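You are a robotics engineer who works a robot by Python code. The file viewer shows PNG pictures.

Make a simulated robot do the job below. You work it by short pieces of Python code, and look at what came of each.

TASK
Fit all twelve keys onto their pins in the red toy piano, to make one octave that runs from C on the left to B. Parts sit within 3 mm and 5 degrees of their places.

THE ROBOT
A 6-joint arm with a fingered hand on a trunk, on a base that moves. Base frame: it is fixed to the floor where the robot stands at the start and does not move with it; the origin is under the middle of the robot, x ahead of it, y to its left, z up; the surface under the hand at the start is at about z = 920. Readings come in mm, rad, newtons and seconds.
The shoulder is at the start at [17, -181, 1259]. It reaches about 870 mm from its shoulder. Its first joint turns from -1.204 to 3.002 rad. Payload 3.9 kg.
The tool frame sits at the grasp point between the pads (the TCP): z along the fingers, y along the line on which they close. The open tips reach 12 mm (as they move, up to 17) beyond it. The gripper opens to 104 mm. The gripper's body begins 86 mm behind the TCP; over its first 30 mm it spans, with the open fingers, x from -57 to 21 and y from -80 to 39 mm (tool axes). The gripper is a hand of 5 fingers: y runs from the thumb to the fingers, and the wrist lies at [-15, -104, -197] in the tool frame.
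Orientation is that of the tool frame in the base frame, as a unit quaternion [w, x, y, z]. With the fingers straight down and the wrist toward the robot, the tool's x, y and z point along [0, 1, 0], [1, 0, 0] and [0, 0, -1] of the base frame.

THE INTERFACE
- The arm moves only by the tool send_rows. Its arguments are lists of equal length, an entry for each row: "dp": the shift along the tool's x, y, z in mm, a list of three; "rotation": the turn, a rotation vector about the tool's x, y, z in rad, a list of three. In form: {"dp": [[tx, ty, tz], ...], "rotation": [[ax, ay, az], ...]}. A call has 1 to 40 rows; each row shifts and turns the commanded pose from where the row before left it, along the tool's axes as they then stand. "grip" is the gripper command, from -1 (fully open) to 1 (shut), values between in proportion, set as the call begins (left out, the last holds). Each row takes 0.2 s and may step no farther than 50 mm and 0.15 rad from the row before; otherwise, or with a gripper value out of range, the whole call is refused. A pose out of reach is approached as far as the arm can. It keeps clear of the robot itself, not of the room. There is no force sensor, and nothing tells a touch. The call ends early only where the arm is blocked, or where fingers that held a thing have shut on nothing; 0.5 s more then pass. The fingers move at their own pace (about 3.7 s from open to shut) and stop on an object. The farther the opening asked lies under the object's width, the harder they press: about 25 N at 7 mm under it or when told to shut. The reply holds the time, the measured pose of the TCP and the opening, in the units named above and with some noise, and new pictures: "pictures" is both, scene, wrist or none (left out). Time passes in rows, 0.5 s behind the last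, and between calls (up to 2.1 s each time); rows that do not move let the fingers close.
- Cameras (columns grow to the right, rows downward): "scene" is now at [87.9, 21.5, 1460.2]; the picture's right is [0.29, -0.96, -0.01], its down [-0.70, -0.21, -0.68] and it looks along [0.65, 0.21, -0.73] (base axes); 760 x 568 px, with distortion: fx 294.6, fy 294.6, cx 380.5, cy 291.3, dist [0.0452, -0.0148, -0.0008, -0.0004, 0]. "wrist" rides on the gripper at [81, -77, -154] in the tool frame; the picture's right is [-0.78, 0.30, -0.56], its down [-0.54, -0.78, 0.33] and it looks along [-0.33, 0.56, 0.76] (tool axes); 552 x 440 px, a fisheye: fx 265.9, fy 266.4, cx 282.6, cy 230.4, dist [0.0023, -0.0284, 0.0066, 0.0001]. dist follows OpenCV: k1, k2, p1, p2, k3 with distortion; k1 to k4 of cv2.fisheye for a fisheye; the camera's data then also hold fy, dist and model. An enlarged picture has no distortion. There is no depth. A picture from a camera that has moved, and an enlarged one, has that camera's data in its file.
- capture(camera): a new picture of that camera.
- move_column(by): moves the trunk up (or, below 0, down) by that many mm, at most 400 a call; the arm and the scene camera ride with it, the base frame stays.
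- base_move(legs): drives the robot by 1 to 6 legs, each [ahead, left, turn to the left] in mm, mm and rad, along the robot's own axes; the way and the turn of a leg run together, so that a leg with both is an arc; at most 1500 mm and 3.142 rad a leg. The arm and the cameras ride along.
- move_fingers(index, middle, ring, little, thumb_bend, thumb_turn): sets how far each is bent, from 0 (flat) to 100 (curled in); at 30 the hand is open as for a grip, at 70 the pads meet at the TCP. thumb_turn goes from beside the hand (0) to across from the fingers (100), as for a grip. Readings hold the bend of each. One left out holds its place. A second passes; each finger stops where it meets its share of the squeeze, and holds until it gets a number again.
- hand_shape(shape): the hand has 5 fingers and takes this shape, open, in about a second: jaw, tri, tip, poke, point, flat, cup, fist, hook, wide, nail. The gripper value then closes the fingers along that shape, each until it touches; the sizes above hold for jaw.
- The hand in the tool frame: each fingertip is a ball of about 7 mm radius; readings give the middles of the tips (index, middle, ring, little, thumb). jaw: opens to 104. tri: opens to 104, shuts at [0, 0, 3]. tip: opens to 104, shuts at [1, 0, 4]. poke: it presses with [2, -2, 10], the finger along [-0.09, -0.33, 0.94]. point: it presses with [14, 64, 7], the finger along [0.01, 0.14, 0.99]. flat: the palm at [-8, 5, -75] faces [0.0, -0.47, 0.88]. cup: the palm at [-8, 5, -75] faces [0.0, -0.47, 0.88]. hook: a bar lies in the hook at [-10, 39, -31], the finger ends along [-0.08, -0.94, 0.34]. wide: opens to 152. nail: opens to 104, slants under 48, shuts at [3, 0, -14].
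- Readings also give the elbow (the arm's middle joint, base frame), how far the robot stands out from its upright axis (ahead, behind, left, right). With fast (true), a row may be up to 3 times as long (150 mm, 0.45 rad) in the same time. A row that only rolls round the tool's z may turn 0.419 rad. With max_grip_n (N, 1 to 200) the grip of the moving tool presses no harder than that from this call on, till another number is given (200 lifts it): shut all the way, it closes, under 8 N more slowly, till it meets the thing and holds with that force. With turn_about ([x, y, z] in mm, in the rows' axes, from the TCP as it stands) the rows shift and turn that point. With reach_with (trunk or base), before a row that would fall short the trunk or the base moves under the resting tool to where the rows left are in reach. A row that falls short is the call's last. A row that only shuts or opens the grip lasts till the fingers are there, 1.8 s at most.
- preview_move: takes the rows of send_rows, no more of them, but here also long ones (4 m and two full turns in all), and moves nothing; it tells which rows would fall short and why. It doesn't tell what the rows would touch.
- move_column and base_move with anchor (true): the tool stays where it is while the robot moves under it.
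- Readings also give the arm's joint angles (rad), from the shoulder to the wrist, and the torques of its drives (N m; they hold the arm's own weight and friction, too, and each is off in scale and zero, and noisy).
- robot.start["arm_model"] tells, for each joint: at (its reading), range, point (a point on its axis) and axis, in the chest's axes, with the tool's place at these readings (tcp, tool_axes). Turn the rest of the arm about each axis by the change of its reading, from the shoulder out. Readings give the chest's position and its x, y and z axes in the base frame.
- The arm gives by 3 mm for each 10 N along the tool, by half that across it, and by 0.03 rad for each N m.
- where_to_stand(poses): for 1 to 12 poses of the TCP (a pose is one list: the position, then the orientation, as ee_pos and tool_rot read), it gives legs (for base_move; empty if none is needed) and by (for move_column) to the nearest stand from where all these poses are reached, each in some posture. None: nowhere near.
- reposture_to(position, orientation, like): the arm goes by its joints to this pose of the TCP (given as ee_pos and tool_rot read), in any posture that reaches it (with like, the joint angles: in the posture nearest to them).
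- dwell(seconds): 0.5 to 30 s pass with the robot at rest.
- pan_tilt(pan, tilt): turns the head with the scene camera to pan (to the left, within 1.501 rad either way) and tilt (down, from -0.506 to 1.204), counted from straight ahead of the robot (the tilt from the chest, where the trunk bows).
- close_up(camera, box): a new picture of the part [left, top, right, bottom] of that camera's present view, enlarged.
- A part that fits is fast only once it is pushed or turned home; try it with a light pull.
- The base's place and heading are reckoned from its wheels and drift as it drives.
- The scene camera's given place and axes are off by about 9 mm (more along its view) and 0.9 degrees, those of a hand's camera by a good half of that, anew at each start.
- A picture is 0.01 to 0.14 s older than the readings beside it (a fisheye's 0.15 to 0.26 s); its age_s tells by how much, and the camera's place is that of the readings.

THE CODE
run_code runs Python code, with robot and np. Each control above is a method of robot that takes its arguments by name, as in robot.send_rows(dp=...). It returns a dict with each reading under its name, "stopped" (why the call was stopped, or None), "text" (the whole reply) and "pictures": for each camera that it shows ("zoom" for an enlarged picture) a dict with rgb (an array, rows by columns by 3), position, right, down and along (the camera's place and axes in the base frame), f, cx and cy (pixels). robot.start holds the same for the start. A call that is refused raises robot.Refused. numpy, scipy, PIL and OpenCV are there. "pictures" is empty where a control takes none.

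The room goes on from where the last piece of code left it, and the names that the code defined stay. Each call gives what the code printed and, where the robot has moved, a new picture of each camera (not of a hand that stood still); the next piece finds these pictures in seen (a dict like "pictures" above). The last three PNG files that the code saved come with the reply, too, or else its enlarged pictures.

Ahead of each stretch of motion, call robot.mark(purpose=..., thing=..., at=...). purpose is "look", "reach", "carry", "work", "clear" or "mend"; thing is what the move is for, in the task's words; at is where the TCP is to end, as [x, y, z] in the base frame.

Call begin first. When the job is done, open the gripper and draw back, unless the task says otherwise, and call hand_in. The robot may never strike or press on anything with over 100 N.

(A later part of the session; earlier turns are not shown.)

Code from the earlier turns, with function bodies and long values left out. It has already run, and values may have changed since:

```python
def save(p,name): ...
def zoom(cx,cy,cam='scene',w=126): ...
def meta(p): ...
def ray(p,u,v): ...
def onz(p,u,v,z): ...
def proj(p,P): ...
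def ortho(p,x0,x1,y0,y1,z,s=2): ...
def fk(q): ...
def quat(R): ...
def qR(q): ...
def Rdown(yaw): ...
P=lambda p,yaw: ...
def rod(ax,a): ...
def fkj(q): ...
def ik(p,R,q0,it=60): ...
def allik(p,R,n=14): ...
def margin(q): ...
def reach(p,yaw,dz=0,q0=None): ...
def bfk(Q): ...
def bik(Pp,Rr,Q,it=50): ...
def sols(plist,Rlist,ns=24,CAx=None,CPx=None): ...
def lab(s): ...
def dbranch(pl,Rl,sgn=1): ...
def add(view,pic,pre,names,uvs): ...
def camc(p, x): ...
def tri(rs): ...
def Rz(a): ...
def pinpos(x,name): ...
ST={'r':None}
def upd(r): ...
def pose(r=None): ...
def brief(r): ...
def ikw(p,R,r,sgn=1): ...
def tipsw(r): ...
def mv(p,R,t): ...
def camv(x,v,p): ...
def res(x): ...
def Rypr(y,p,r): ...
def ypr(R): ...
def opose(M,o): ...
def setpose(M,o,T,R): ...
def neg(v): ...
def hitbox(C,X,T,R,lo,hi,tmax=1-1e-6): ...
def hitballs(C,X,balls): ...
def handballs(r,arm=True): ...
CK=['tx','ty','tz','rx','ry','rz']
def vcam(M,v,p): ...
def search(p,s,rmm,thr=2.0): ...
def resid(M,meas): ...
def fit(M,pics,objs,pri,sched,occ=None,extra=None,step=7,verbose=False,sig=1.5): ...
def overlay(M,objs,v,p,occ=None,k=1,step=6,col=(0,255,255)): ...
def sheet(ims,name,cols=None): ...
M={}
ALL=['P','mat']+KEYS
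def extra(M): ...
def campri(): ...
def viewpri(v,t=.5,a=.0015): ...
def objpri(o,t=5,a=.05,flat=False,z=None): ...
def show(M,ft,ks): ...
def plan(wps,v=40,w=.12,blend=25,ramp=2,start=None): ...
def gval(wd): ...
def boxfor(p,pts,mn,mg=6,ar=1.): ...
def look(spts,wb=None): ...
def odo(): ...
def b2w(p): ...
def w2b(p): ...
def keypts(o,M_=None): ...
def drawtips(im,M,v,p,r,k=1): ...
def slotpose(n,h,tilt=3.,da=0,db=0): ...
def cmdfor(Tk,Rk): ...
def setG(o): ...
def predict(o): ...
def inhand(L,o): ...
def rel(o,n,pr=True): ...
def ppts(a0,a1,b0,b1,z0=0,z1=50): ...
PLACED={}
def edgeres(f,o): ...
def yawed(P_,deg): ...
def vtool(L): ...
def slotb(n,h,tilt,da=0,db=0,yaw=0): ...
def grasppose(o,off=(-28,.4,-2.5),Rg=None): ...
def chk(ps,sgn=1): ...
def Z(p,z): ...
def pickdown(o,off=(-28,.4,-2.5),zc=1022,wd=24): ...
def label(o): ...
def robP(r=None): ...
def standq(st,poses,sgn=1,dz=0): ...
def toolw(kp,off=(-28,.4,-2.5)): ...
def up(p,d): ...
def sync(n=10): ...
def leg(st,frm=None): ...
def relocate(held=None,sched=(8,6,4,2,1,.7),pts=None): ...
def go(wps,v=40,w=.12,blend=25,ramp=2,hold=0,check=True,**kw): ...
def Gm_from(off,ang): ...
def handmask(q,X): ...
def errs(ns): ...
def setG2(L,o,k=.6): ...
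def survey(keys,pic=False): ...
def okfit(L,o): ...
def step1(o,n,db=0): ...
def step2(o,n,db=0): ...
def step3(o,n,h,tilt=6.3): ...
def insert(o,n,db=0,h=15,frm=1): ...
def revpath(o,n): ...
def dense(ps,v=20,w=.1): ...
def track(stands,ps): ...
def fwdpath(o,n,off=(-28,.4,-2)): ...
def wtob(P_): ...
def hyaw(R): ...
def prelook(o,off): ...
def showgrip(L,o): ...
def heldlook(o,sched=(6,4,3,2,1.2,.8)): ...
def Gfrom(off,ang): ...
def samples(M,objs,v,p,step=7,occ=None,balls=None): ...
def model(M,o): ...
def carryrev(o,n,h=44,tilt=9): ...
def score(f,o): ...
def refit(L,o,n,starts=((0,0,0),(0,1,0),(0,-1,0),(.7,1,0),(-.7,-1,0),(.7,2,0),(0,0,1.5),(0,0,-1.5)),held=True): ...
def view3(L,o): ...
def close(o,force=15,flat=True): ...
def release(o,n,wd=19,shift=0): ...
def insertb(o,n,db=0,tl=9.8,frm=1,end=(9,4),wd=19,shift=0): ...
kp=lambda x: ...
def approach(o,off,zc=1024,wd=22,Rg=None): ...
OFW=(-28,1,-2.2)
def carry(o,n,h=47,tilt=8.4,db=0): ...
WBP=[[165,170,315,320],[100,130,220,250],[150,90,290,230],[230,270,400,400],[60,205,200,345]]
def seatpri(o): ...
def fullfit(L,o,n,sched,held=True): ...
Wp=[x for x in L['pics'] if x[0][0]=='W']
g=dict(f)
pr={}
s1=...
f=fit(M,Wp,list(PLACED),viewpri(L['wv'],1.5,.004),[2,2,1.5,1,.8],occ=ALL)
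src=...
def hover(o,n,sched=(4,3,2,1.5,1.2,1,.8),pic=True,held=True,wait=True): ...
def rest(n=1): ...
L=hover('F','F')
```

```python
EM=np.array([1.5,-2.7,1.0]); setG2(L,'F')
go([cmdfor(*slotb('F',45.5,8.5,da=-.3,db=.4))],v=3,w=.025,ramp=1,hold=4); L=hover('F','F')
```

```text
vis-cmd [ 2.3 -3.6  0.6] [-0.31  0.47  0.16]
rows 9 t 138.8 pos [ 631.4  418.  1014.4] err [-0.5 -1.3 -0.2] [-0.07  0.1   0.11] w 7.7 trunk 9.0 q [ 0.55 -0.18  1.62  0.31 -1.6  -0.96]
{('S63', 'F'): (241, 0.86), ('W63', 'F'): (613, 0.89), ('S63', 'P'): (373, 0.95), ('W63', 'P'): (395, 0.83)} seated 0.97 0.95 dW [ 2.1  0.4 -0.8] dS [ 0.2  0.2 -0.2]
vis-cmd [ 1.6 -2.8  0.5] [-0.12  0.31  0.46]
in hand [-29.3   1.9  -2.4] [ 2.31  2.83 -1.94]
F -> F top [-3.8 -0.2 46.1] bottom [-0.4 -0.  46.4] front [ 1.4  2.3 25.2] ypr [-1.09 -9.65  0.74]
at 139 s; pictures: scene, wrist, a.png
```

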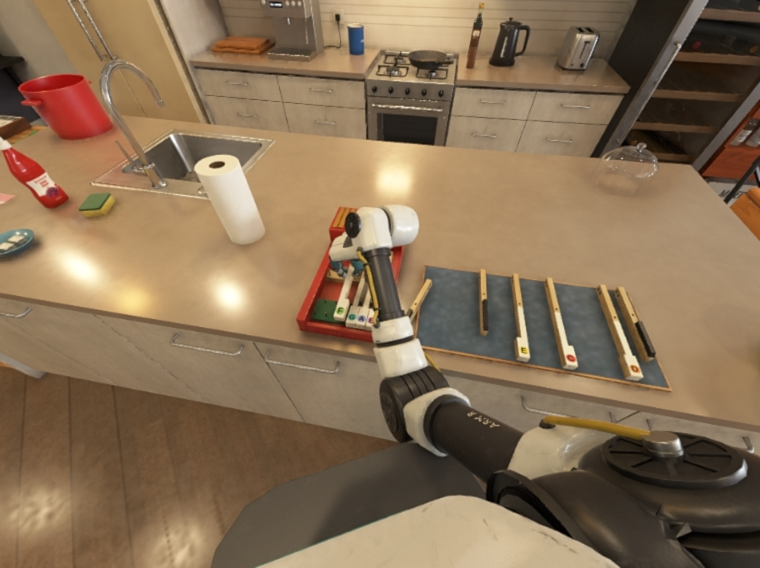

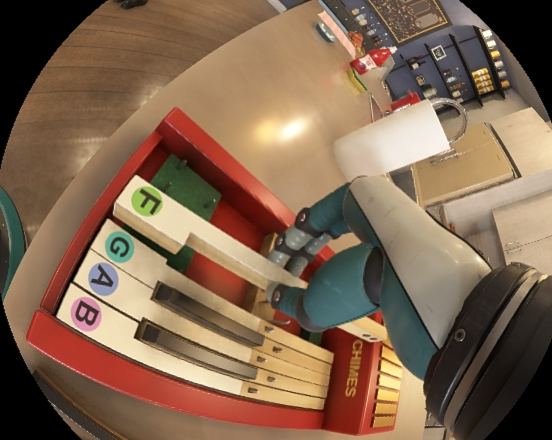

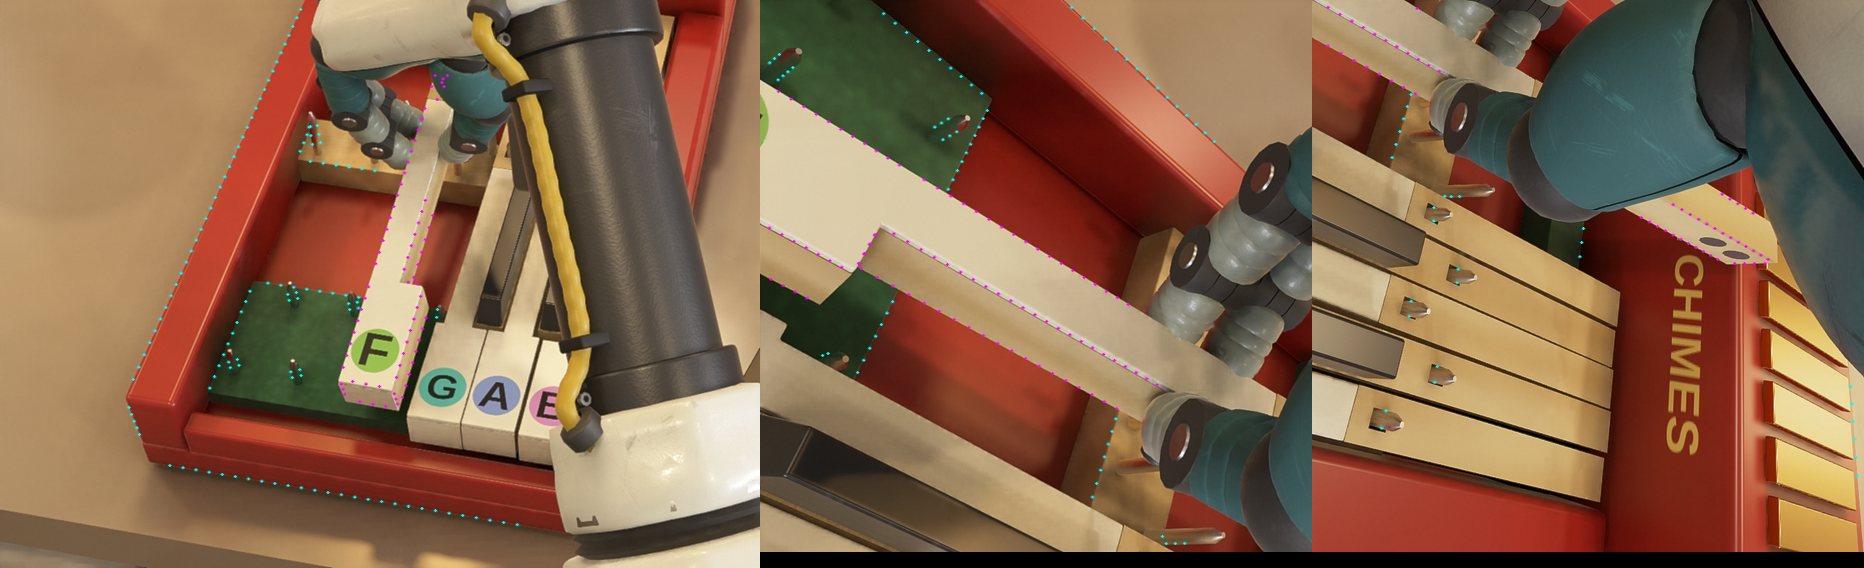

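```python
s8=open('lib8.py').read().replace("ramp=1,hold=2); return hover(o,n)\ndef step2","ramp=1,hold=3); return hover(o,n)\ndef step2").replace("slotb(n,23,8.3,da=-.5)","slotb(n,21.5,7.6,da=-.4)").replace("tilt=6.3","tilt=6")
open('lib8.py','w').write(s8); exec(s8)
L=insert('F','F',db=.4,h=15)
```

```text
rows 9 t 140.7 pos [ 630.9  416.7 1001. ] err [-1.2 -2.3  1.2] [ 0.17  0.14 -0.05] w 7.8 trunk 9.0 q [ 0.55 -0.16  1.58  0.33 -1.6  -0.97]
{('S64', 'F'): (224, 0.89), ('W64', 'F'): (625, 0.88), ('S64', 'P'): (369, 0.96), ('W64', 'P'): (289, 0.92)} seated 0.96 0.94 dW [ 1.7  1.1 -1. ] dS [ 0.2  0.2 -0.2]
vis-cmd [ 0.6 -3.4  1.6] [0.16 0.44 0.29]
in hand [-28.6   2.2  -2.6] [ 0.25  2.99 -1.31]
F -> F top [-5.2 -1.9 31.6] bottom [-2.3 -1.6 31.8] front [-1.   2.8 13.9] ypr [-2.05 -8.14  1.17]
HALT 1
at 141 s; pictures: scene, wrist, a.png
```

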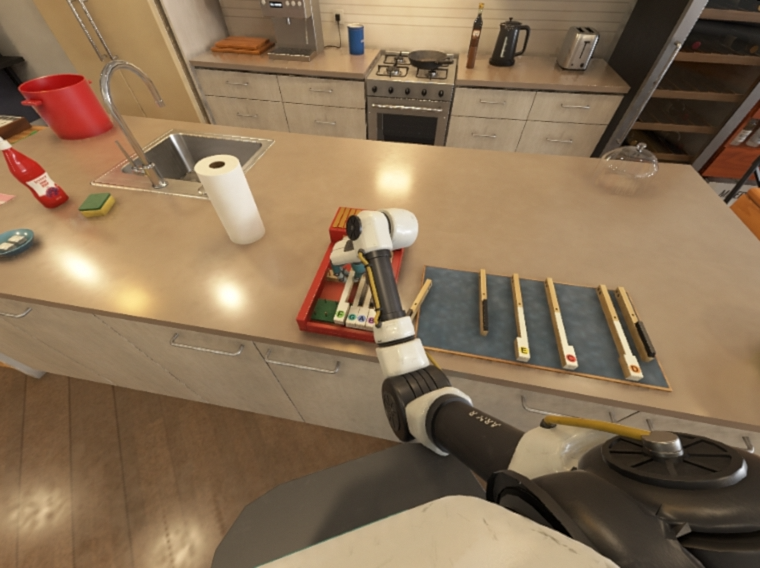

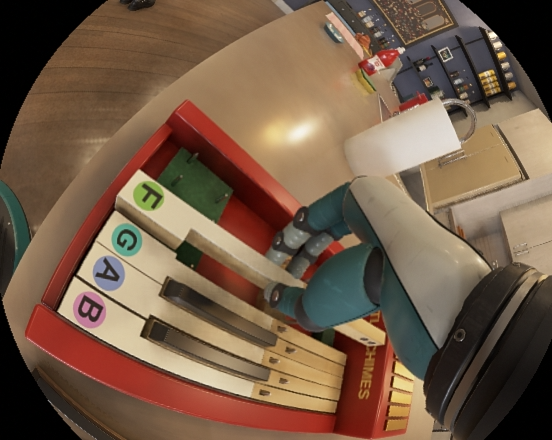

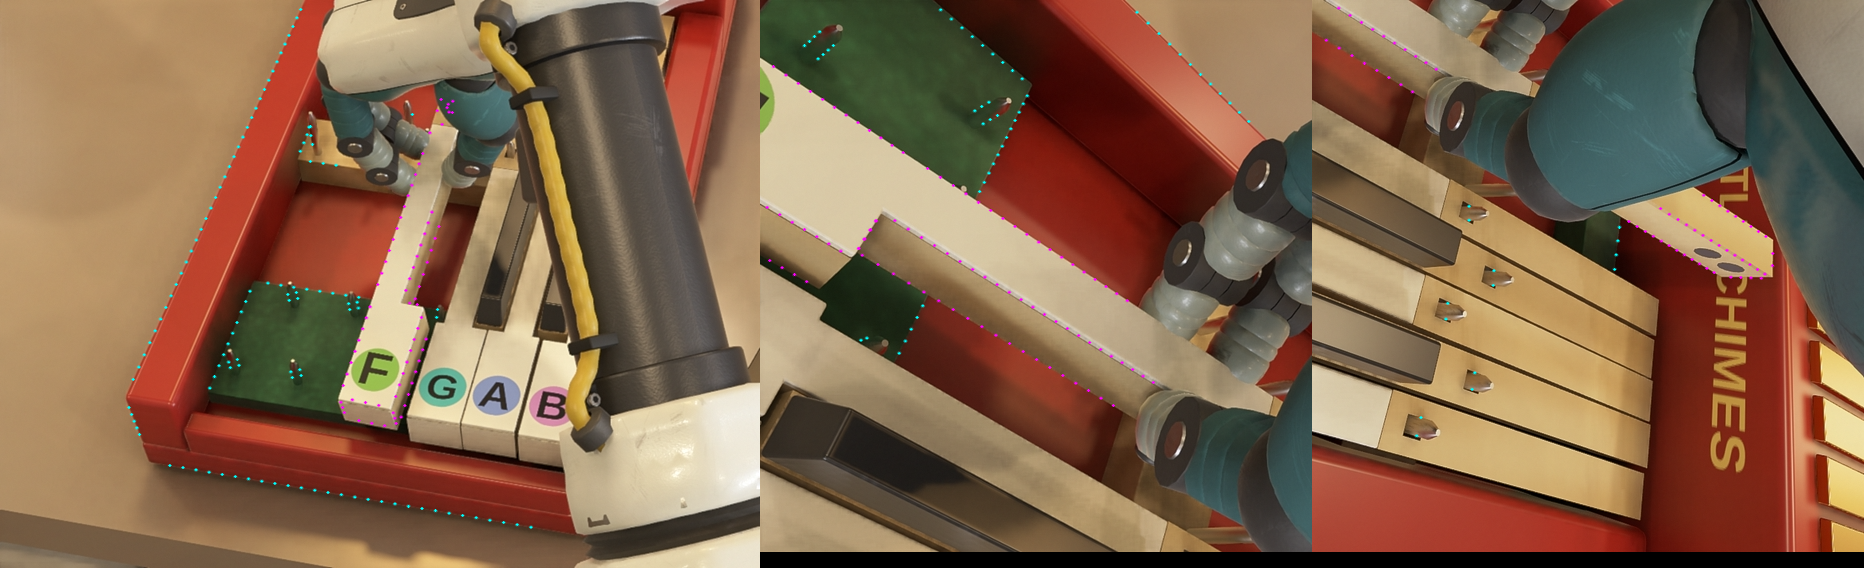

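```python
def trim(o,n,tl=8.6,tries=1,lim=1.1):
    for k in range(tries):
        go([cmdfor(*slotb(n,31,tl,da=-.4))],v=1.5,w=.018,ramp=0,hold=3); L=hover(o,n); t,b,f,an=L['rel']
        if okfit(L,o) and max(abs(b[1]),abs(f[1]))<lim and abs(b[0])<2: return True,L
    return False,L
ok,L=trim('F','F',lim=1.4)
if ok: L=insert('F','F',h=15,frm=2)
```

```text
rows 6 t 142.0 pos [ 631.4  418.8 1000.6] err [-1.8 -0.4  1.6] [-0.04  0.23  0.13] w 7.4 trunk 9.0 q [ 0.56 -0.17  1.56  0.33 -1.61 -1.01]
{('S65', 'F'): (218, 0.83), ('W65', 'F'): (538, 0.92), ('S65', 'P'): (351, 0.96), ('W65', 'P'): (291, 0.92)} seated 0.96 0.94 dW [ 1.8 -0.2 -1.2] dS [ 0.2  0.2 -0.2]
vis-cmd [-0.  -2.5  1.7] [-0.01  0.37  0.34]
in hand [-28.9   2.4  -2.5] [ 1.07  3.55 -0.77]
F -> F top [-4.3  0.8 30.8] bottom [-1.5  0.9 31. ] front [-0.3 -1.3 13.5] ypr [ 1.02 -7.97  0.23]
rows 6 t 143.3 pos [631.2 418.  993.4] err [-2.  -1.1 -0. ] [0.16 0.23 0.22] w 7.4 trunk 9.0 q [ 0.55 -0.17  1.56  0.31 -1.59 -1.01]
{('S66', 'F'): (198, 0.81), ('W66', 'F'): (536, 0.93), ('S66', 'P'): (371, 0.97), ('W66', 'P'): (305, 0.91)} seated 0.98 0.94 dW [ 1.7  0.6 -1.8] dS [ 0.2  0.2 -0.2]
vis-cmd [ 0.4 -3.2  1.6] [0.16 0.4  0.43]
in hand [-28.9   2.4  -2.6] [ 1.15  3.84 -0.61]
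F -> F top [-3.9 -0.5 25.4] bottom [-1.  -0.4 25.6] front [ 0.3 -1.   7.5] ypr [ 0.3  -8.27  0.23]
rows 5 t 144.7 pos [633.2 418.4 985.1] err [-0.8 -0.9  0.7] [-0.14 -0.1   0.22] w 6.9 trunk 9.0 q [ 0.56 -0.16  1.51  0.33 -1.58 -1.  ]
{('S67', 'F'): (200, 0.84), ('W67', 'F'): (513, 0.89), ('S67', 'P'): (402, 0.96), ('W67', 'P'): (296, 0.89)} seated 0.97 0.94 dW [ 1.4  0.3 -0.5] dS [ 0.1  0.2 -0.2]
vis-cmd [ 1.3 -3.2  1. ] [-0.08  0.07  0.46]
in hand [-28.8   1.8  -2.1] [ 1.12  3.26 -3.16]
F -> F top [-2.1  0.5 14.6] bottom [ 0.3 -0.4 14.8] front [ 1.2 -0.9 -0.1] ypr [ 0.22 -6.77 -2.77]
w 18.9 None [[8.6, 15.3, 3.7], [-9.1, 16.5, 3.7], [-0.5, -17.2, 3.3]]
{('S68', 'F'): (187, 1.0), ('W68', 'F'): (534, 0.94), ('S68', 'P'): (402, 0.97), ('W68', 'P'): (292, 0.89)} seated 0.98 0.94 dW [ 1.4  0.6 -0.9] dS [ 0.1  0.2 -0.1]
F -> F top [0.1 0.  0.3] bottom [ 0.1 -0.2  0.3] front [ 0.1 -0.3  0.3] ypr [ 0.06 -0.01 -0.7 ]
at 146 s; pictures: scene, wrist, a.png
```

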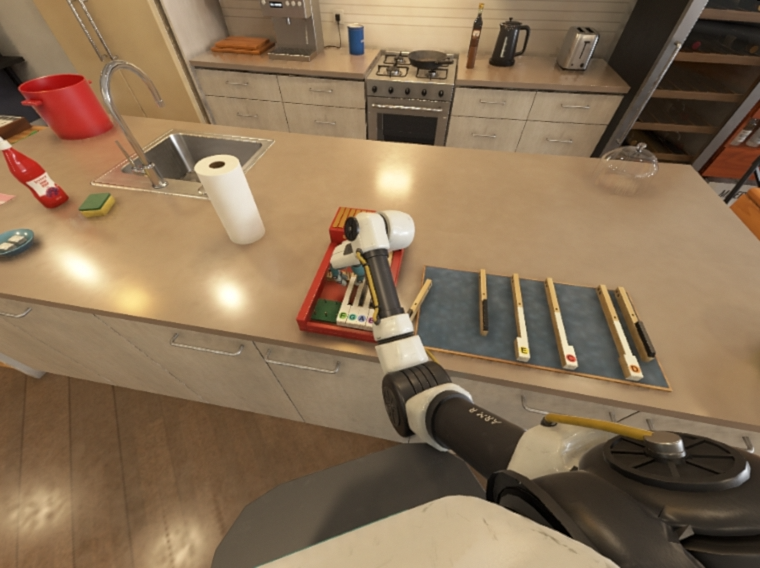

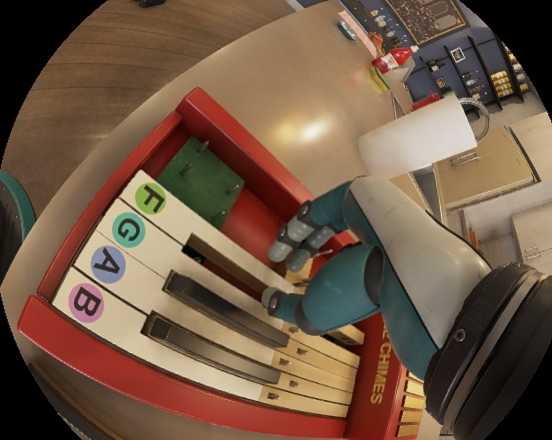

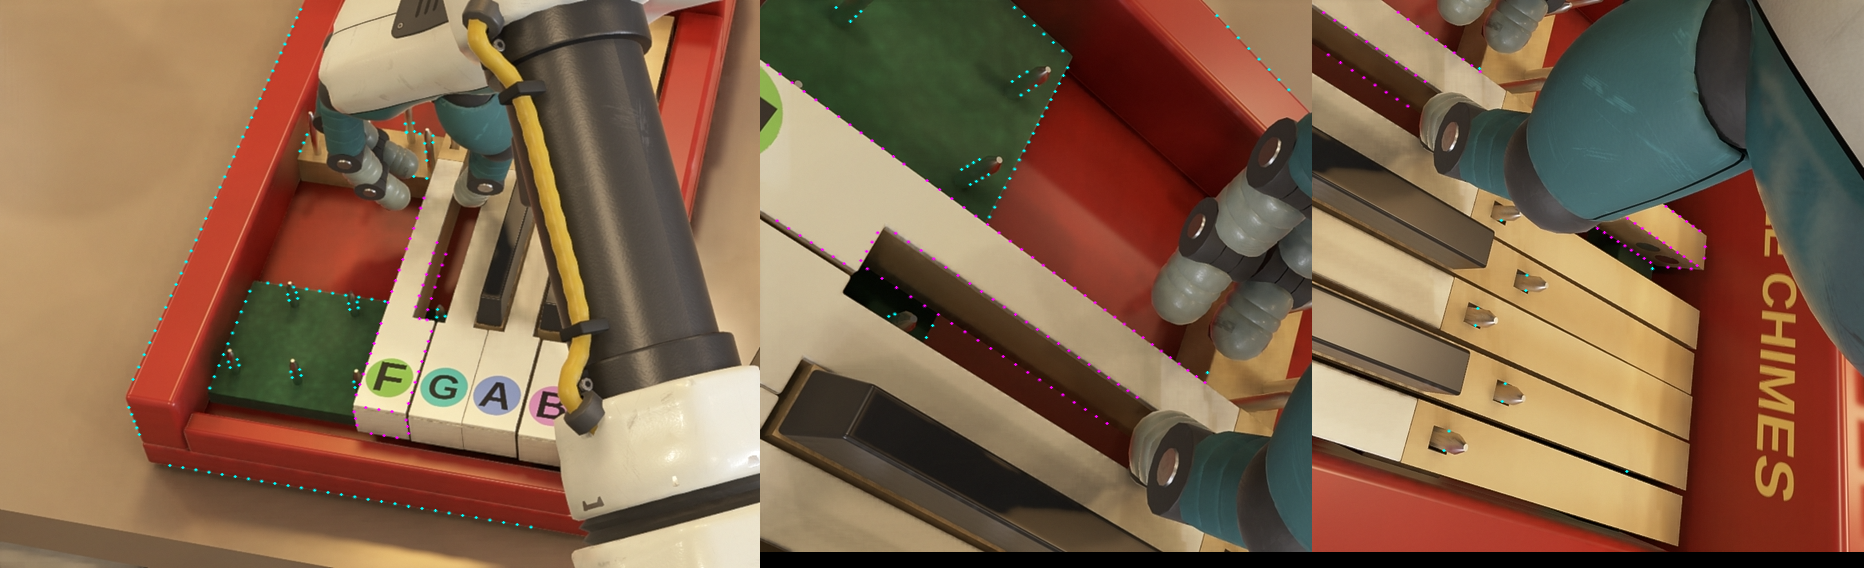

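```python
L,gp,Rg=approach('E',OFW)
if np.abs(L['e']).max()<4:
    r=go([(gp-L['e']*[.8,.7,.5],Rg)],v=7,ramp=1,hold=1); L=prelook('E',OFW)
    if -4.2<L['ih'][0][2]<-.5: L=close('E',force=22)
showgrip(L,'E')
```

```text
rows 21 t 150.6 pos [574.9 -11.9 967.3] err [0.9 0.1 0.8] [0.02 0.23 0.05] w 21.4 trunk 9.0 q [ 0.08  1.12  1.49  1.71 -1.37 -1.22]
hand at [-26.2   1.   18.8] [-0.09 -0.32  0.46] {('S69', 'E'): (189, 0.99), ('W69', 'E'): (640, 0.96)}
vis-cmd [ 1.8 -0.4  2.9]
rows 5 t 151.7 pos [571.6 -14.  948.3] err [-1.1 -2.5  1.3] [0.02 0.23 0.05] w 21.4 trunk 9.0 q [ 0.07  1.08  1.47  1.68 -1.36 -1.25]
hand at [-29.7  -0.3   1.4] [-0.09 -0.26  1.06] {('S70', 'E'): (183, 0.99), ('W70', 'E'): (640, 0.96)}
vis-cmd [-0.4 -1.8  5. ]
at 152 s; pictures: scene, wrist, a.png
```

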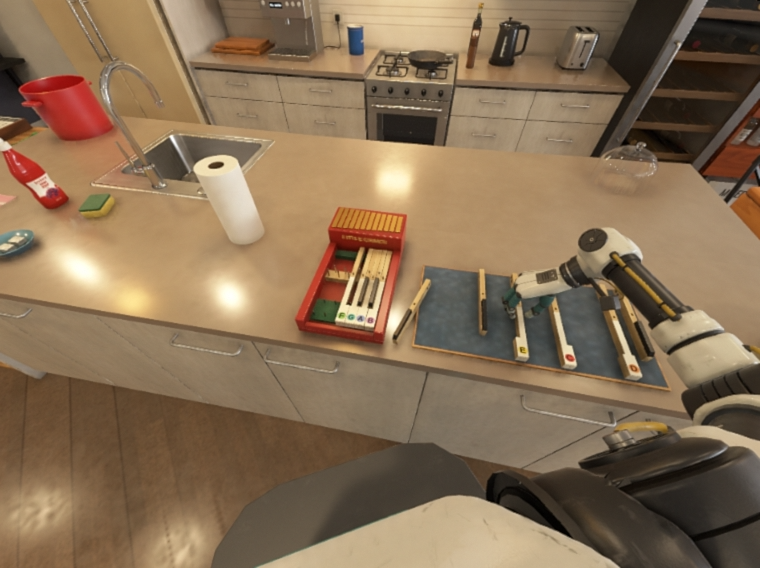

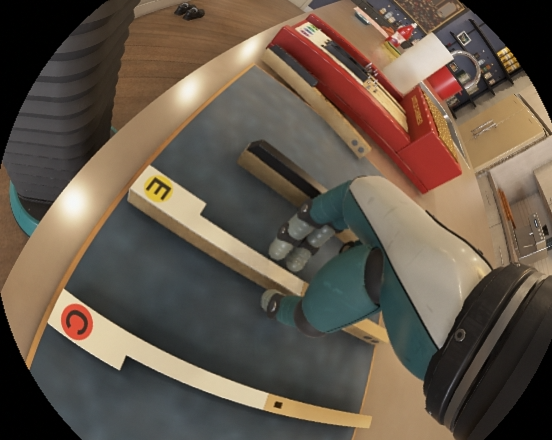

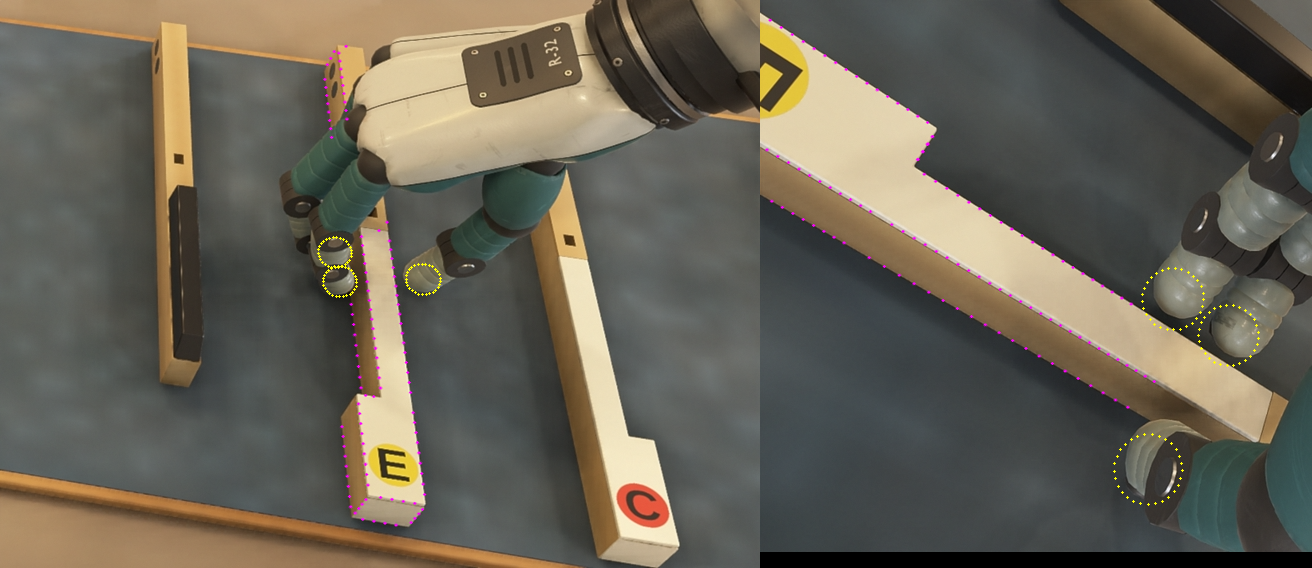

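```python
src=r'''
def seatgrip(o,off,force=22,flat=True,tol=1.5):
    L=prelook(o,off); d=np.array(off)-L['ih'][0]
    if abs(d[2])>tol:
        p0,R0=ST['cmd']; go([(p0+opose(M,o)[1]@(d*[.5,.5,.9]),R0)],v=3,ramp=0,hold=2); L=prelook(o,off); d=np.array(off)-L['ih'][0]
    if abs(d[2])<2.2: L=close(o,force,flat)
    else: print('HALT grip')
    return L
'''
open('lib17.py','w').write(src); exec(src)
rest(); L=seatgrip('E',OFW); showgrip(L,'E')
```

```text
hand at [-29.5  -0.2  -1.4] [-0.09 -0.26  1.19] {('S71', 'E'): (184, 0.94), ('W71', 'E'): (641, 0.96)}
vis-cmd [-0.1 -1.7  2.1]
w 7.5 [[9.3, 10.0, 4.2], [-11.4, 9.1, 4.3], [0.1, -11.3, 2.1]]
in hand [-29.8   1.3  -2.3] [ 0.19 -0.29  0.07] {('S72', 'E'): (162, 0.94), ('W72', 'E'): (640, 0.96)}
at 154 s; pictures: scene, wrist, a.png
```

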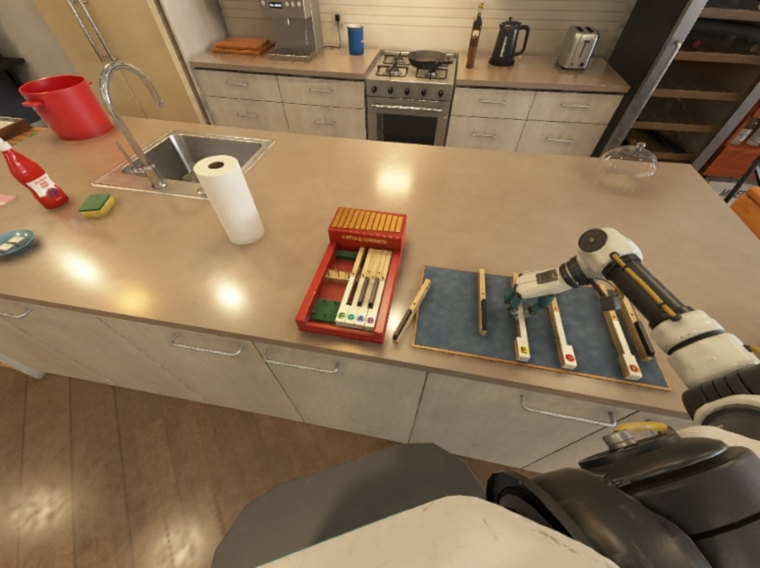

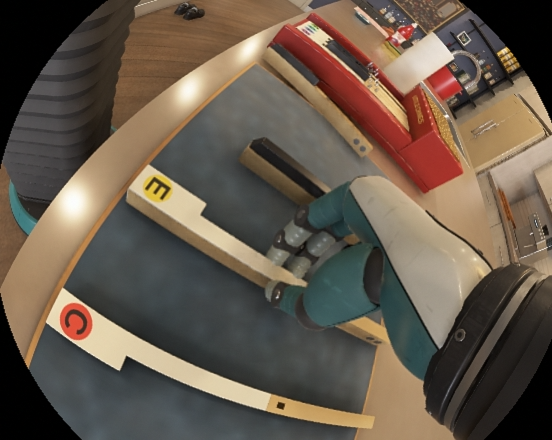

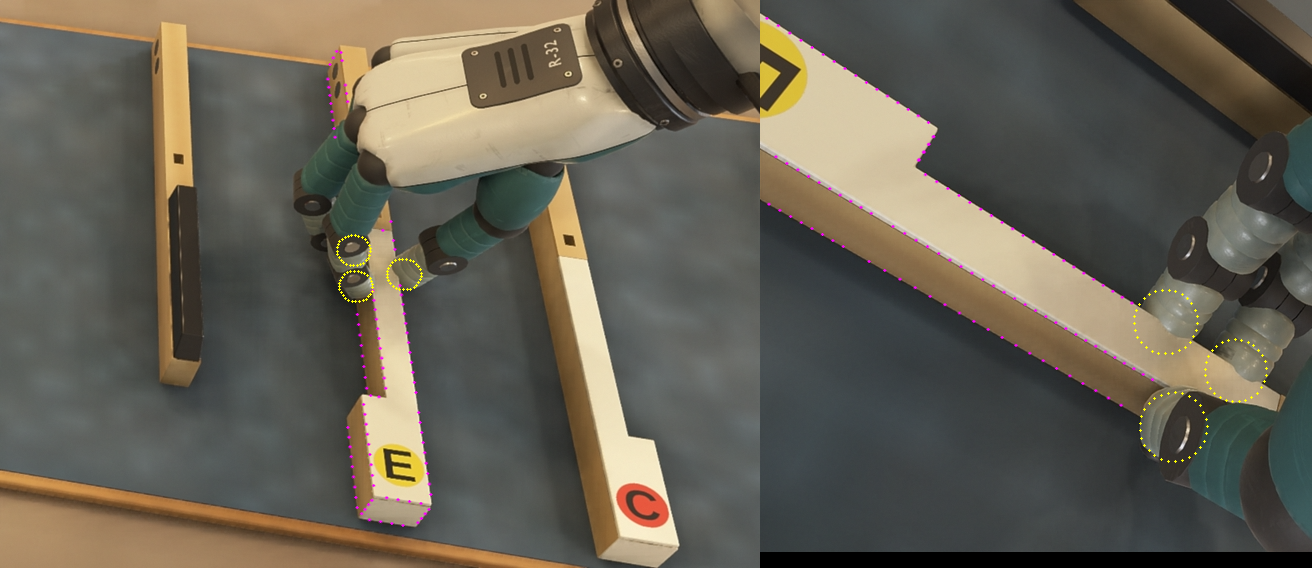

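```python
src=r'''
def carry2(o,n,stand,h=47,tilt=8.4,db=0,lift=62):
    p0,R0=ST['cmd']; robot.mark(purpose='carry',thing=label(o),at=cmdfor(*slotb(n,15,6))[0].tolist())
    w=[]
    if stand is not None:
        go([(p0+[0,0,lift],R0)],v=20,ramp=2); setpose(M,o,[0,0,0],np.eye(3))
        r=upd(robot.base_move(legs=[leg(stand)])); print('base',r['time'],r['stopped'],r['grip_width']); assert not r['stopped']; sync(); relocate(o)
    else: w=[(p0+[0,0,lift],R0)]
    hv=cmdfor(*slotb(n,h,tilt,db=db)); pre=cmdfor(*slotb(n,h+11,tilt-1,da=-4,db=-6)); mid=cmdfor(*slotb('B',h+9,4,da=-12,db=-55))
    return go(w+[mid,pre,hv],v=30,blend=[26,30,8][-len(w)-2:],ramp=3,hold=4)
'''
open('lib18.py','w').write(src); exec(src)
EM=np.array([1.1,-1.2,1.1]); Gfrom(L['ih'][0]+[0,.3,.3],L['ih'][1]+[.3,2,-.3])
r=carry2('E','E',(-577,-68,26.5),db=.6); L=hover('E','E'); rel('F','F')
```

```text
rows 6 t 155.3 pos [ 571.   -14.4 1009.4] err [-1.7 -2.9  0.4] [-0.1   0.24  0.05] w 7.1 trunk 9.0 q [ 0.02  1.27  1.57  1.85 -1.31 -1.17]
base 157.1 None 6.1
aim-reading [-0.  -0.2 -0.5] [-0.03  0.08 -0.07] aim-tracked [20.6 88.8  0.2] rms 0.26
o73.x=0.57(0.40)  o73.y=0.43(0.47)  o73.yaw=-0.01(0.03)  S73.tx=-0.00(0.30)  S73.ty=0.04(0.27)  S73.tz=0.05(0.25)  S73.rx=-0.00(0.02)  S73.ry=0.00(0.03)  S73.rz=-0.00(0.03)
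{('S73', 'P'): (807, 0.94), ('S73', 'F'): (439, 0.99), ('S73', 'G'): (331, 0.88), ('S73', 'A'): (332, 0.92), ('S73', 'B'): (497, 1.0), ('S73', 'b1'): (86, 0.73), ('S73', 'b3'): (185, 0.94), ('S73', 'b4'): (237, 0.84)} [-572.6  -70.8   26.5]
rows 20 t 161.2 pos [ 632.5  430.5 1014.3] err [-2.1  0.6 -1.2] [-0.17  0.25  0.03] w 6.6 trunk 9.0 q [ 0.48  0.02  1.79  0.52 -1.77 -0.93]
{('S74', 'E'): (320, 0.46), ('W74', 'E'): (641, 0.92), ('S74', 'P'): (356, 0.94), ('W74', 'P'): (381, 0.62)} seated 0.96 0.92 dW [ 1.5  1.6 -1.7] dS [0.2 0.2 0.1]
vis-cmd [ 0.3 -2.3  0.5] [-0.22  0.36  0.3 ]
in hand [-31.    1.5  -0.7] [-1.59  2.22 -0.47]
E -> E top [-2.1 -1.3 44.4] bottom [ 0.5 -1.5 44.6] front [ 1.6  2.4 28.1] ypr [-1.76 -7.52 -0.11]
F -> F top [ 0.1 -0.   0.4] bottom [ 0.1 -0.2  0.4] front [ 0.1 -0.3  0.3] ypr [ 0.07 -0.04 -0.43]
at 161 s; pictures: scene, wrist, a.png
```

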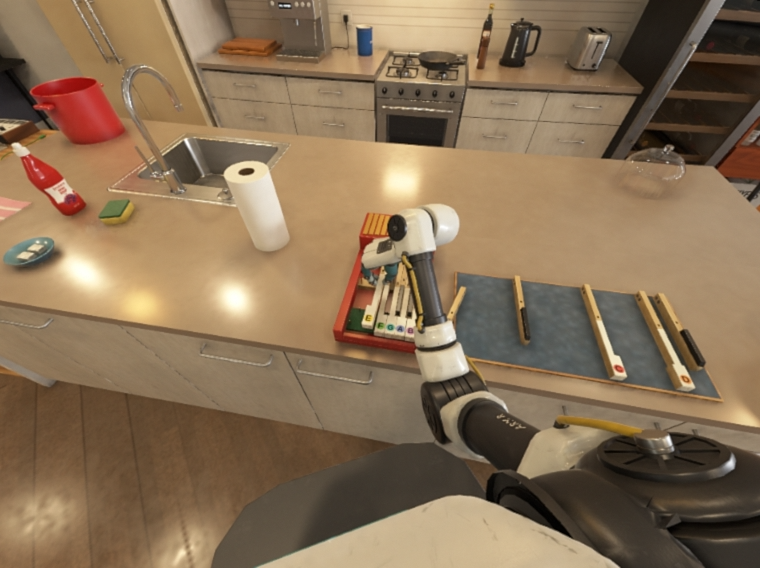

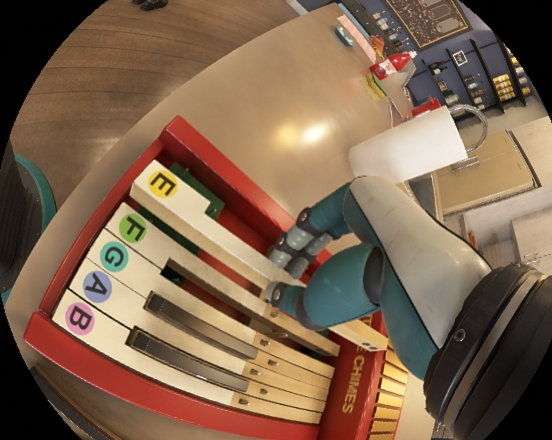

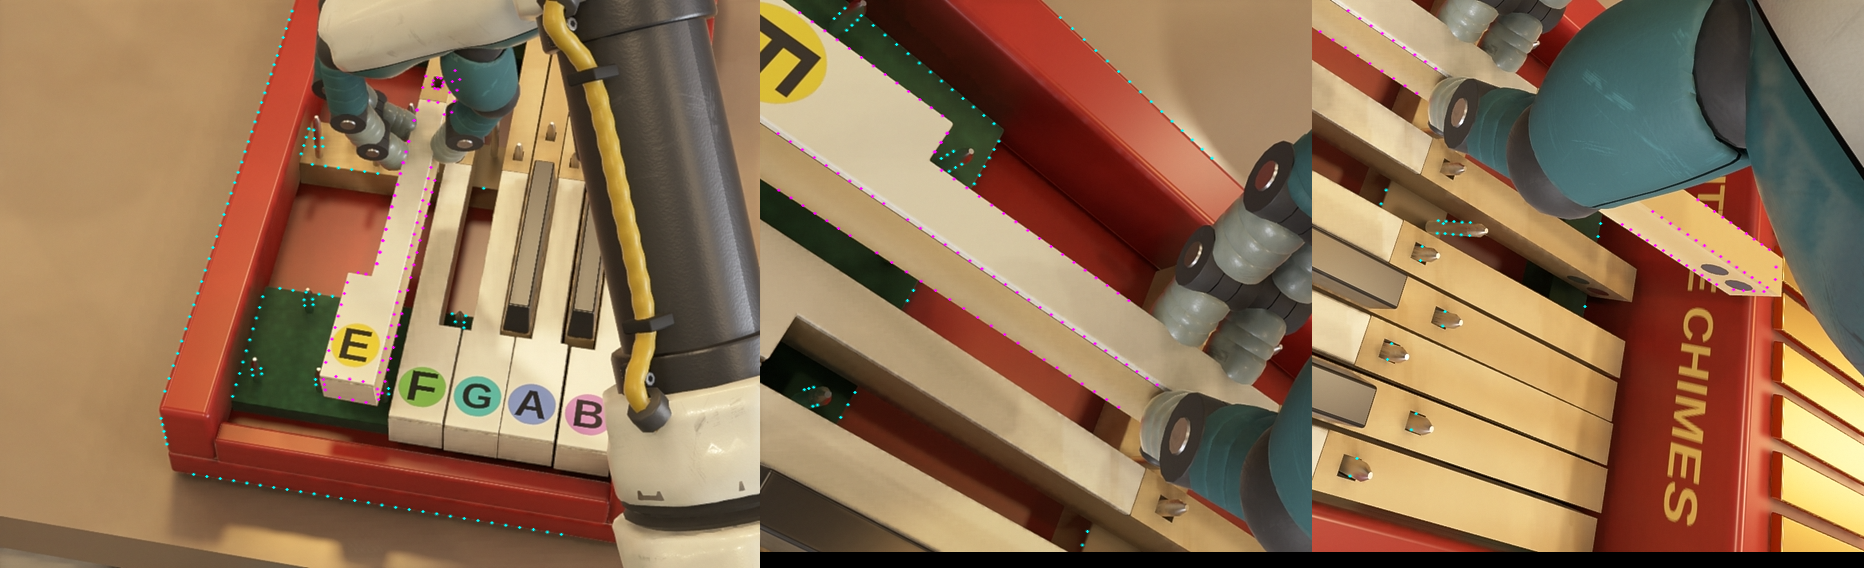

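```python
rest(); L=hover('E','E'); show(M,L['f'],viewpri(L['wv'])); fullfit(L,'E','E',[{'*':1,'E':2.5},{'*':1,'E':2},1,1,.8,.8])
g=dict(L['f']); g['meas']=[g['meas'][i] for i in (2,4,5,6)]; edgeres(g,'P')
sheet([overlay(M,['P','E'],*L['pics'][i],ALL,step=12) for i in (0,4,5)],'a.png')
```

```text
{('S75', 'E'): (292, 0.76), ('W75', 'E'): (645, 0.93), ('S75', 'P'): (356, 0.94), ('W75', 'P'): (384, 0.61)} seated 0.96 0.92 dW [ 1.8  1.4 -1.3] dS [0.2 0.2 0.1]
vis-cmd [ 0.5 -1.9  0.5] [-0.25  0.37  0.3 ]
in hand [-31.    1.8  -1. ] [-1.76  2.01 -0.55]
E -> E top [-2.  -1.2 44.9] bottom [ 0.7 -1.4 45.1] front [ 1.9  2.8 28.1] ypr [-1.94 -7.72 -0.19]
W75.tx=1.82(0.00)  W75.ty=1.39(0.00)  W75.tz=-1.28(0.00)  W75.rx=-0.06(0.00)  W75.ry=-0.13(0.00)  W75.rz=0.02(0.00)
{('S75', 'P'): (357, 0.94), ('S75', 'E'): (298, 0.92), ('S75', 'A'): (146, 1.0), ('S75', 'G'): (179, 0.93), ('S75', 'B'): (14, 1.0), ('S75', 'b3'): (38, 1.0), ('S75', 'F'): (331, 0.99), ('W75', 'P'): (390, 0.67), ('W75', 'E'): (652, 0.96), ('W75', 'G'): (271, 0.98), ('W75', 'b3'): (169, 0.85), ('W75', 'F'): (511, 0.96), ('W75', 'A'): (453, 0.88), ('W75', 'B'): (368, 0.89), ('W75', 'b4'): (200, 0.97)}
S75.tx=0.59(0.53)  S75.ty=0.28(0.55)  S75.tz=0.47(0.42)  S75.rx=0.02(0.04)  S75.ry=-0.01(0.04)  S75.rz=-0.01(0.04)  W75.tx=1.65(0.26)  W75.ty=0.58(0.22)  W75.tz=-0.90(0.11)  W75.rx=-0.23(0.05)  W75.ry=-0.17(0.06)  W75.rz=-0.10(0.04)
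vis-cmd [ 0.4 -1.6  0.2] [-0.45  0.29  0.27]
in hand [-30.9   2.1  -1.7] [-1.95  1.65 -0.57]
E -> E top [-2.3 -1.4 45.4] bottom [ 0.5 -1.6 45.6] front [ 1.9  3.  27.7] ypr [-2.13 -8.17 -0.37]
W75 884
    [-126.   75.   -8.] [-126.   75.    5.] 5 -0.13 +- 0.25 g 3
    [-85.  61.  -8.] [-85.  61.   5.] 5 -0.28 +- 0.03 g 3
    [-85.  61.  -8.] [-85.  61.   5.] 6 -0.40 +- 0.13 g 7
    [-85.  -8.  -8.] [-85.  -8.   5.] 4 -0.22 +- 0.05 g 5
    [-85.  -8.  -8.] [-85.  -8.   5.] 5 -0.30 +- 0.22 g 12
    [-75. -84.  -9.] [-75.  84.  -9.] 14 0.30 +- 0.08 g 10
    [-142.   84.   -9.] [-75.  84.  -9.] 26 0.21 +- 0.02 g 10
    [-162.  104.   18.] [110. 104.  18.] 15 -0.34 +- 0.04 g 23
W75 851
    [-126.   75.   -8.] [-126.   75.    5.] 4 -0.06 +- 0.02 g 5
    [-126.   75.   -8.] [-126.   75.    5.] 5 -0.10 +- 0.01 g 4
    [-85.  61.  -8.] [-85.  61.   5.] 5 -0.24 +- 0.03 g 3
    [-85.  61.  -8.] [-85.  61.   5.] 4 -0.42 +- 0.15 g 6
    [-75. -84.  -9.] [-75.  84.  -9.] 7 0.26 +- 0.01 g 14
    [-142.   84.   -9.] [-75.  84.  -9.] 32 0.20 +- 0.14 g 10
    [-162.  104.   18.] [110. 104.  18.] 31 -0.36 +- 0.03 g 21
    [-164.   87.   18.] [-164.  103.   18.] 9 -0.09 +- 0.01 g 21
    [-164.  -81.    0.] [-164.   81.    0.] 7 -0.08 +- 0.02 g 13
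W75 690
    [16. -8.  1.] [16. -8. 25.] 9 -0.17 +- 0.13 g 15
    [16. -8.  1.] [16. -8. 25.] 9 -0.09 +- 0.15 g 8
    [ -6. -84.   0.] [-6. 84.  0.] 4 -0.37 +- 0.07 g 19
    [106. -84.   0.] [106.  84.   0.] 5 0.12 +- 0.07 g 9
W75 587
    [-85.  -8.  -8.] [-85.  -8.   5.] 4 -0.28 +- 0.13 g 4
    [-75. -84.  -9.] [-75.  84.  -9.] 4 0.31 +- 0.06 g 7
    [-164.  -81.    0.] [-164.   81.    0.] 33 0.07 +- 0.03 g 17
at 162 s; pictures: scene, wrist, a.png
```

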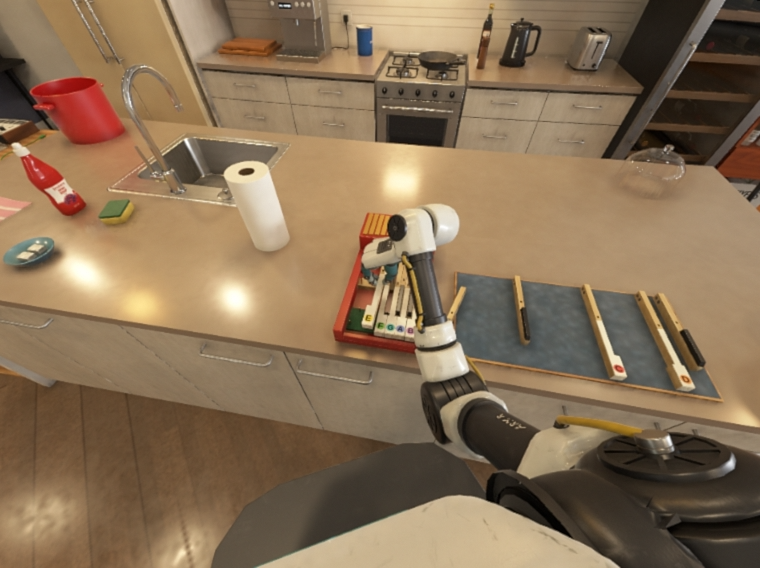

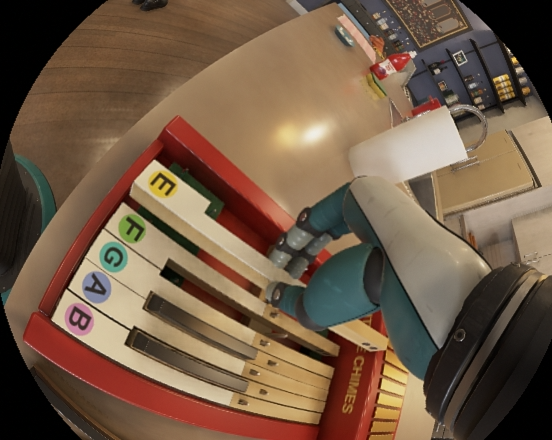

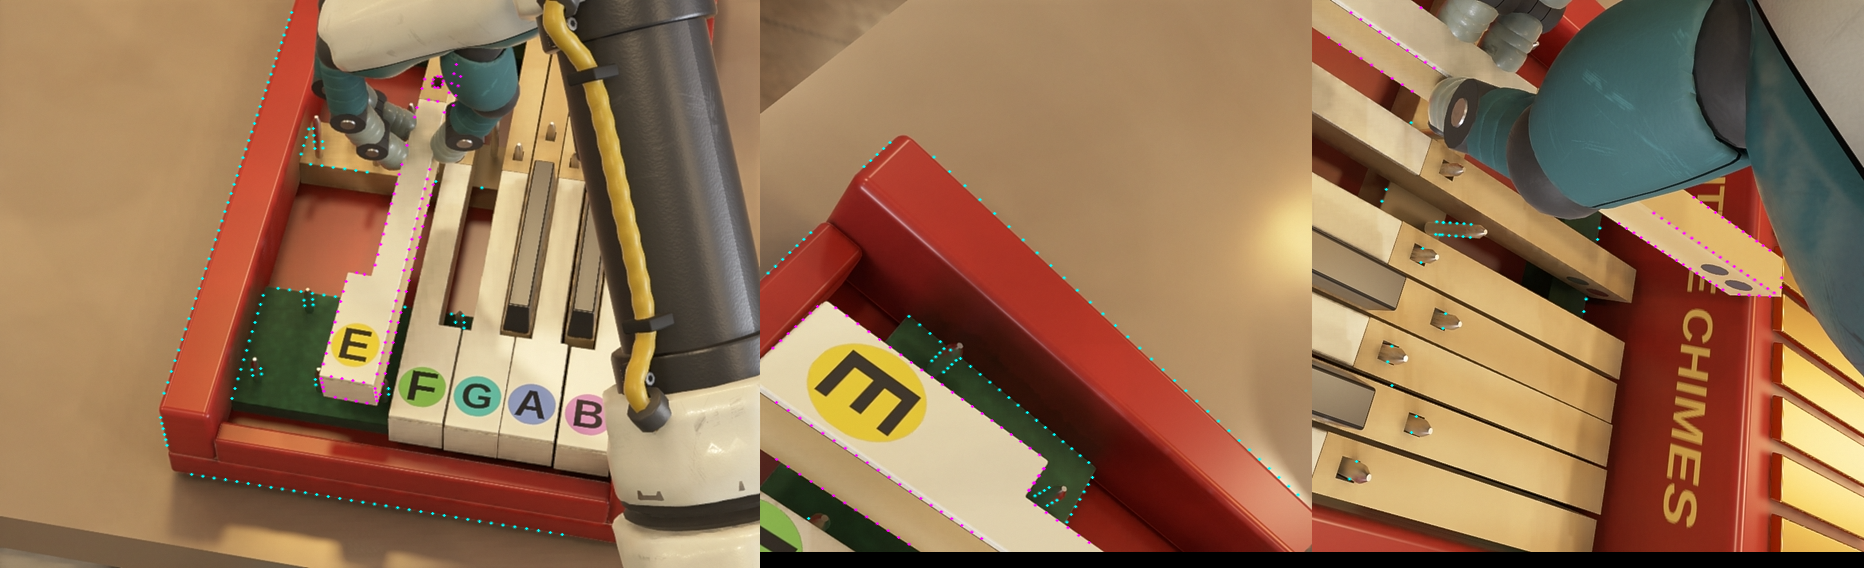

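```python
s=open('lib16.py').read()
s=s.replace("    f2['st'].update(f['st']); L['f']=f2\n","    f2['st'].update(f['st'])\n    if held: f=f2=fit(M,L['pics'],['P',o]+oth,{**pr,**objpri(o,3,.03)},[{'*':1,o:1.5},1,.8,.8],occ=ALL)\n    L['f']=f2\n").replace("and k!='P'","and k not in('P',o)")
open('lib16.py','w').write(s); exec(s)
s8=open('lib8.py').read().replace("s[(L['wv'],'P')][1]>.58 and ","").replace("v=5,w=.02,blend=.5,ramp=1,hold=3","v=5,w=.015,blend=.5,ramp=1,hold=3"); open('lib8.py','w').write(s8); exec(s8)
EM=np.array([.9,-1.5,1.]); setG2(L,'E')
L=insert('E','E',db=.7,h=16.5)
```

```text
vis-cmd [ 0.4 -1.6  0.2] [-0.45  0.29  0.27]
rows 10 t 163.6 pos [ 634.1  429.7 1001.7] err [ 0.9 -1.   1.3] [-0.01  0.27 -0.03] w 6.6 trunk 9.0 q [ 0.46  0.03  1.76  0.55 -1.74 -0.98]
{('S76', 'P'): (348, 0.94), ('S76', 'E'): (331, 0.95), ('W76', 'P'): (335, 0.7), ('W76', 'E'): (534, 0.89)} seated 0.88 0.89 dW [1.4 1.1 0.5] dS [0.6 0.4 0.6]
vis-cmd [ 2.4 -1.5  0.9] [-0.27  0.21  0.14]
in hand [-31.    1.9  -1.5] [-1.57  1.46  0.01]
E -> E top [-1.6  0.7 31.2] bottom [ 1.4  0.8 31.4] front [ 2.9  0.  12.1] ypr [ 0.37 -8.79  0.35]
rows 6 t 165.1 pos [634.3 429.1 993.7] err [ 2.1 -1.2 -0.8] [-0.08  0.1  -0.26] w 6.3 trunk 9.0 q [ 0.45  0.02  1.76  0.52 -1.73 -0.98]
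{('S77', 'P'): (352, 0.93), ('S77', 'E'): (296, 0.97), ('W77', 'P'): (325, 0.72), ('W77', 'E'): (502, 0.93)} seated 0.78 0.88 dW [0.8 0.7 0.3] dS [ 0.3  0.3 -0.1]
vis-cmd [ 2.2 -1.4 -0.2] [-0.19  0.14  0.05]
in hand [-30.5   1.9  -1.3] [-1.16  2.08  0.29]
E -> E top [-3.2  0.3 23.6] bottom [-0.4  0.4 23.8] front [ 0.9 -0.4  5.9] ypr [ 0.36 -8.13  0.05]
rows 5 t 166.2 pos [635.8 429.4 987.2] err [ 2.1 -0.6 -0.5] [0.2  0.14 0.15] w 6.3 trunk 9.0 q [ 0.46  0.04  1.72  0.56 -1.73 -0.97]
{('S78', 'P'): (360, 0.94), ('S78', 'E'): (289, 0.9), ('W78', 'P'): (316, 0.65), ('W78', 'E'): (503, 0.93)} seated 0.87 0.89 dW [ 0.3 -0.3 -1.4] dS [ 0.1  0.1 -0. ]
vis-cmd [ 2.4 -1.7  1.2] [ 0.15 -0.37  0.44]
in hand [-30.    1.8  -1.4] [-1.3   3.75  0.56]
E -> E top [-1.6 -0.1 16.5] bottom [ 0.   0.1 16.6] front [ 0.5 -0.3  5.9] ypr [ 0.19 -4.86  0.44]
w 19.7 None [[8.6, 17.2, 3.9], [-8.6, 16.9, 3.8], [-0.2, -16.5, 2.8]]
{('S79', 'E'): (292, 1.0), ('W79', 'E'): (492, 0.95), ('S79', 'P'): (376, 0.94), ('W79', 'P'): (276, 0.77)} seated 0.91 0.86 dW [ 1.3  1.  -1.2] dS [0.1 0.  0. ]
E -> E top [-0.7 -0.1  0.4] bottom [-0.7 -0.4  0.4] front [-0.7 -0.4  0.5] ypr [ 0.02  0.04 -0.76]
at 168 s; pictures: scene, wrist, a.png
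```

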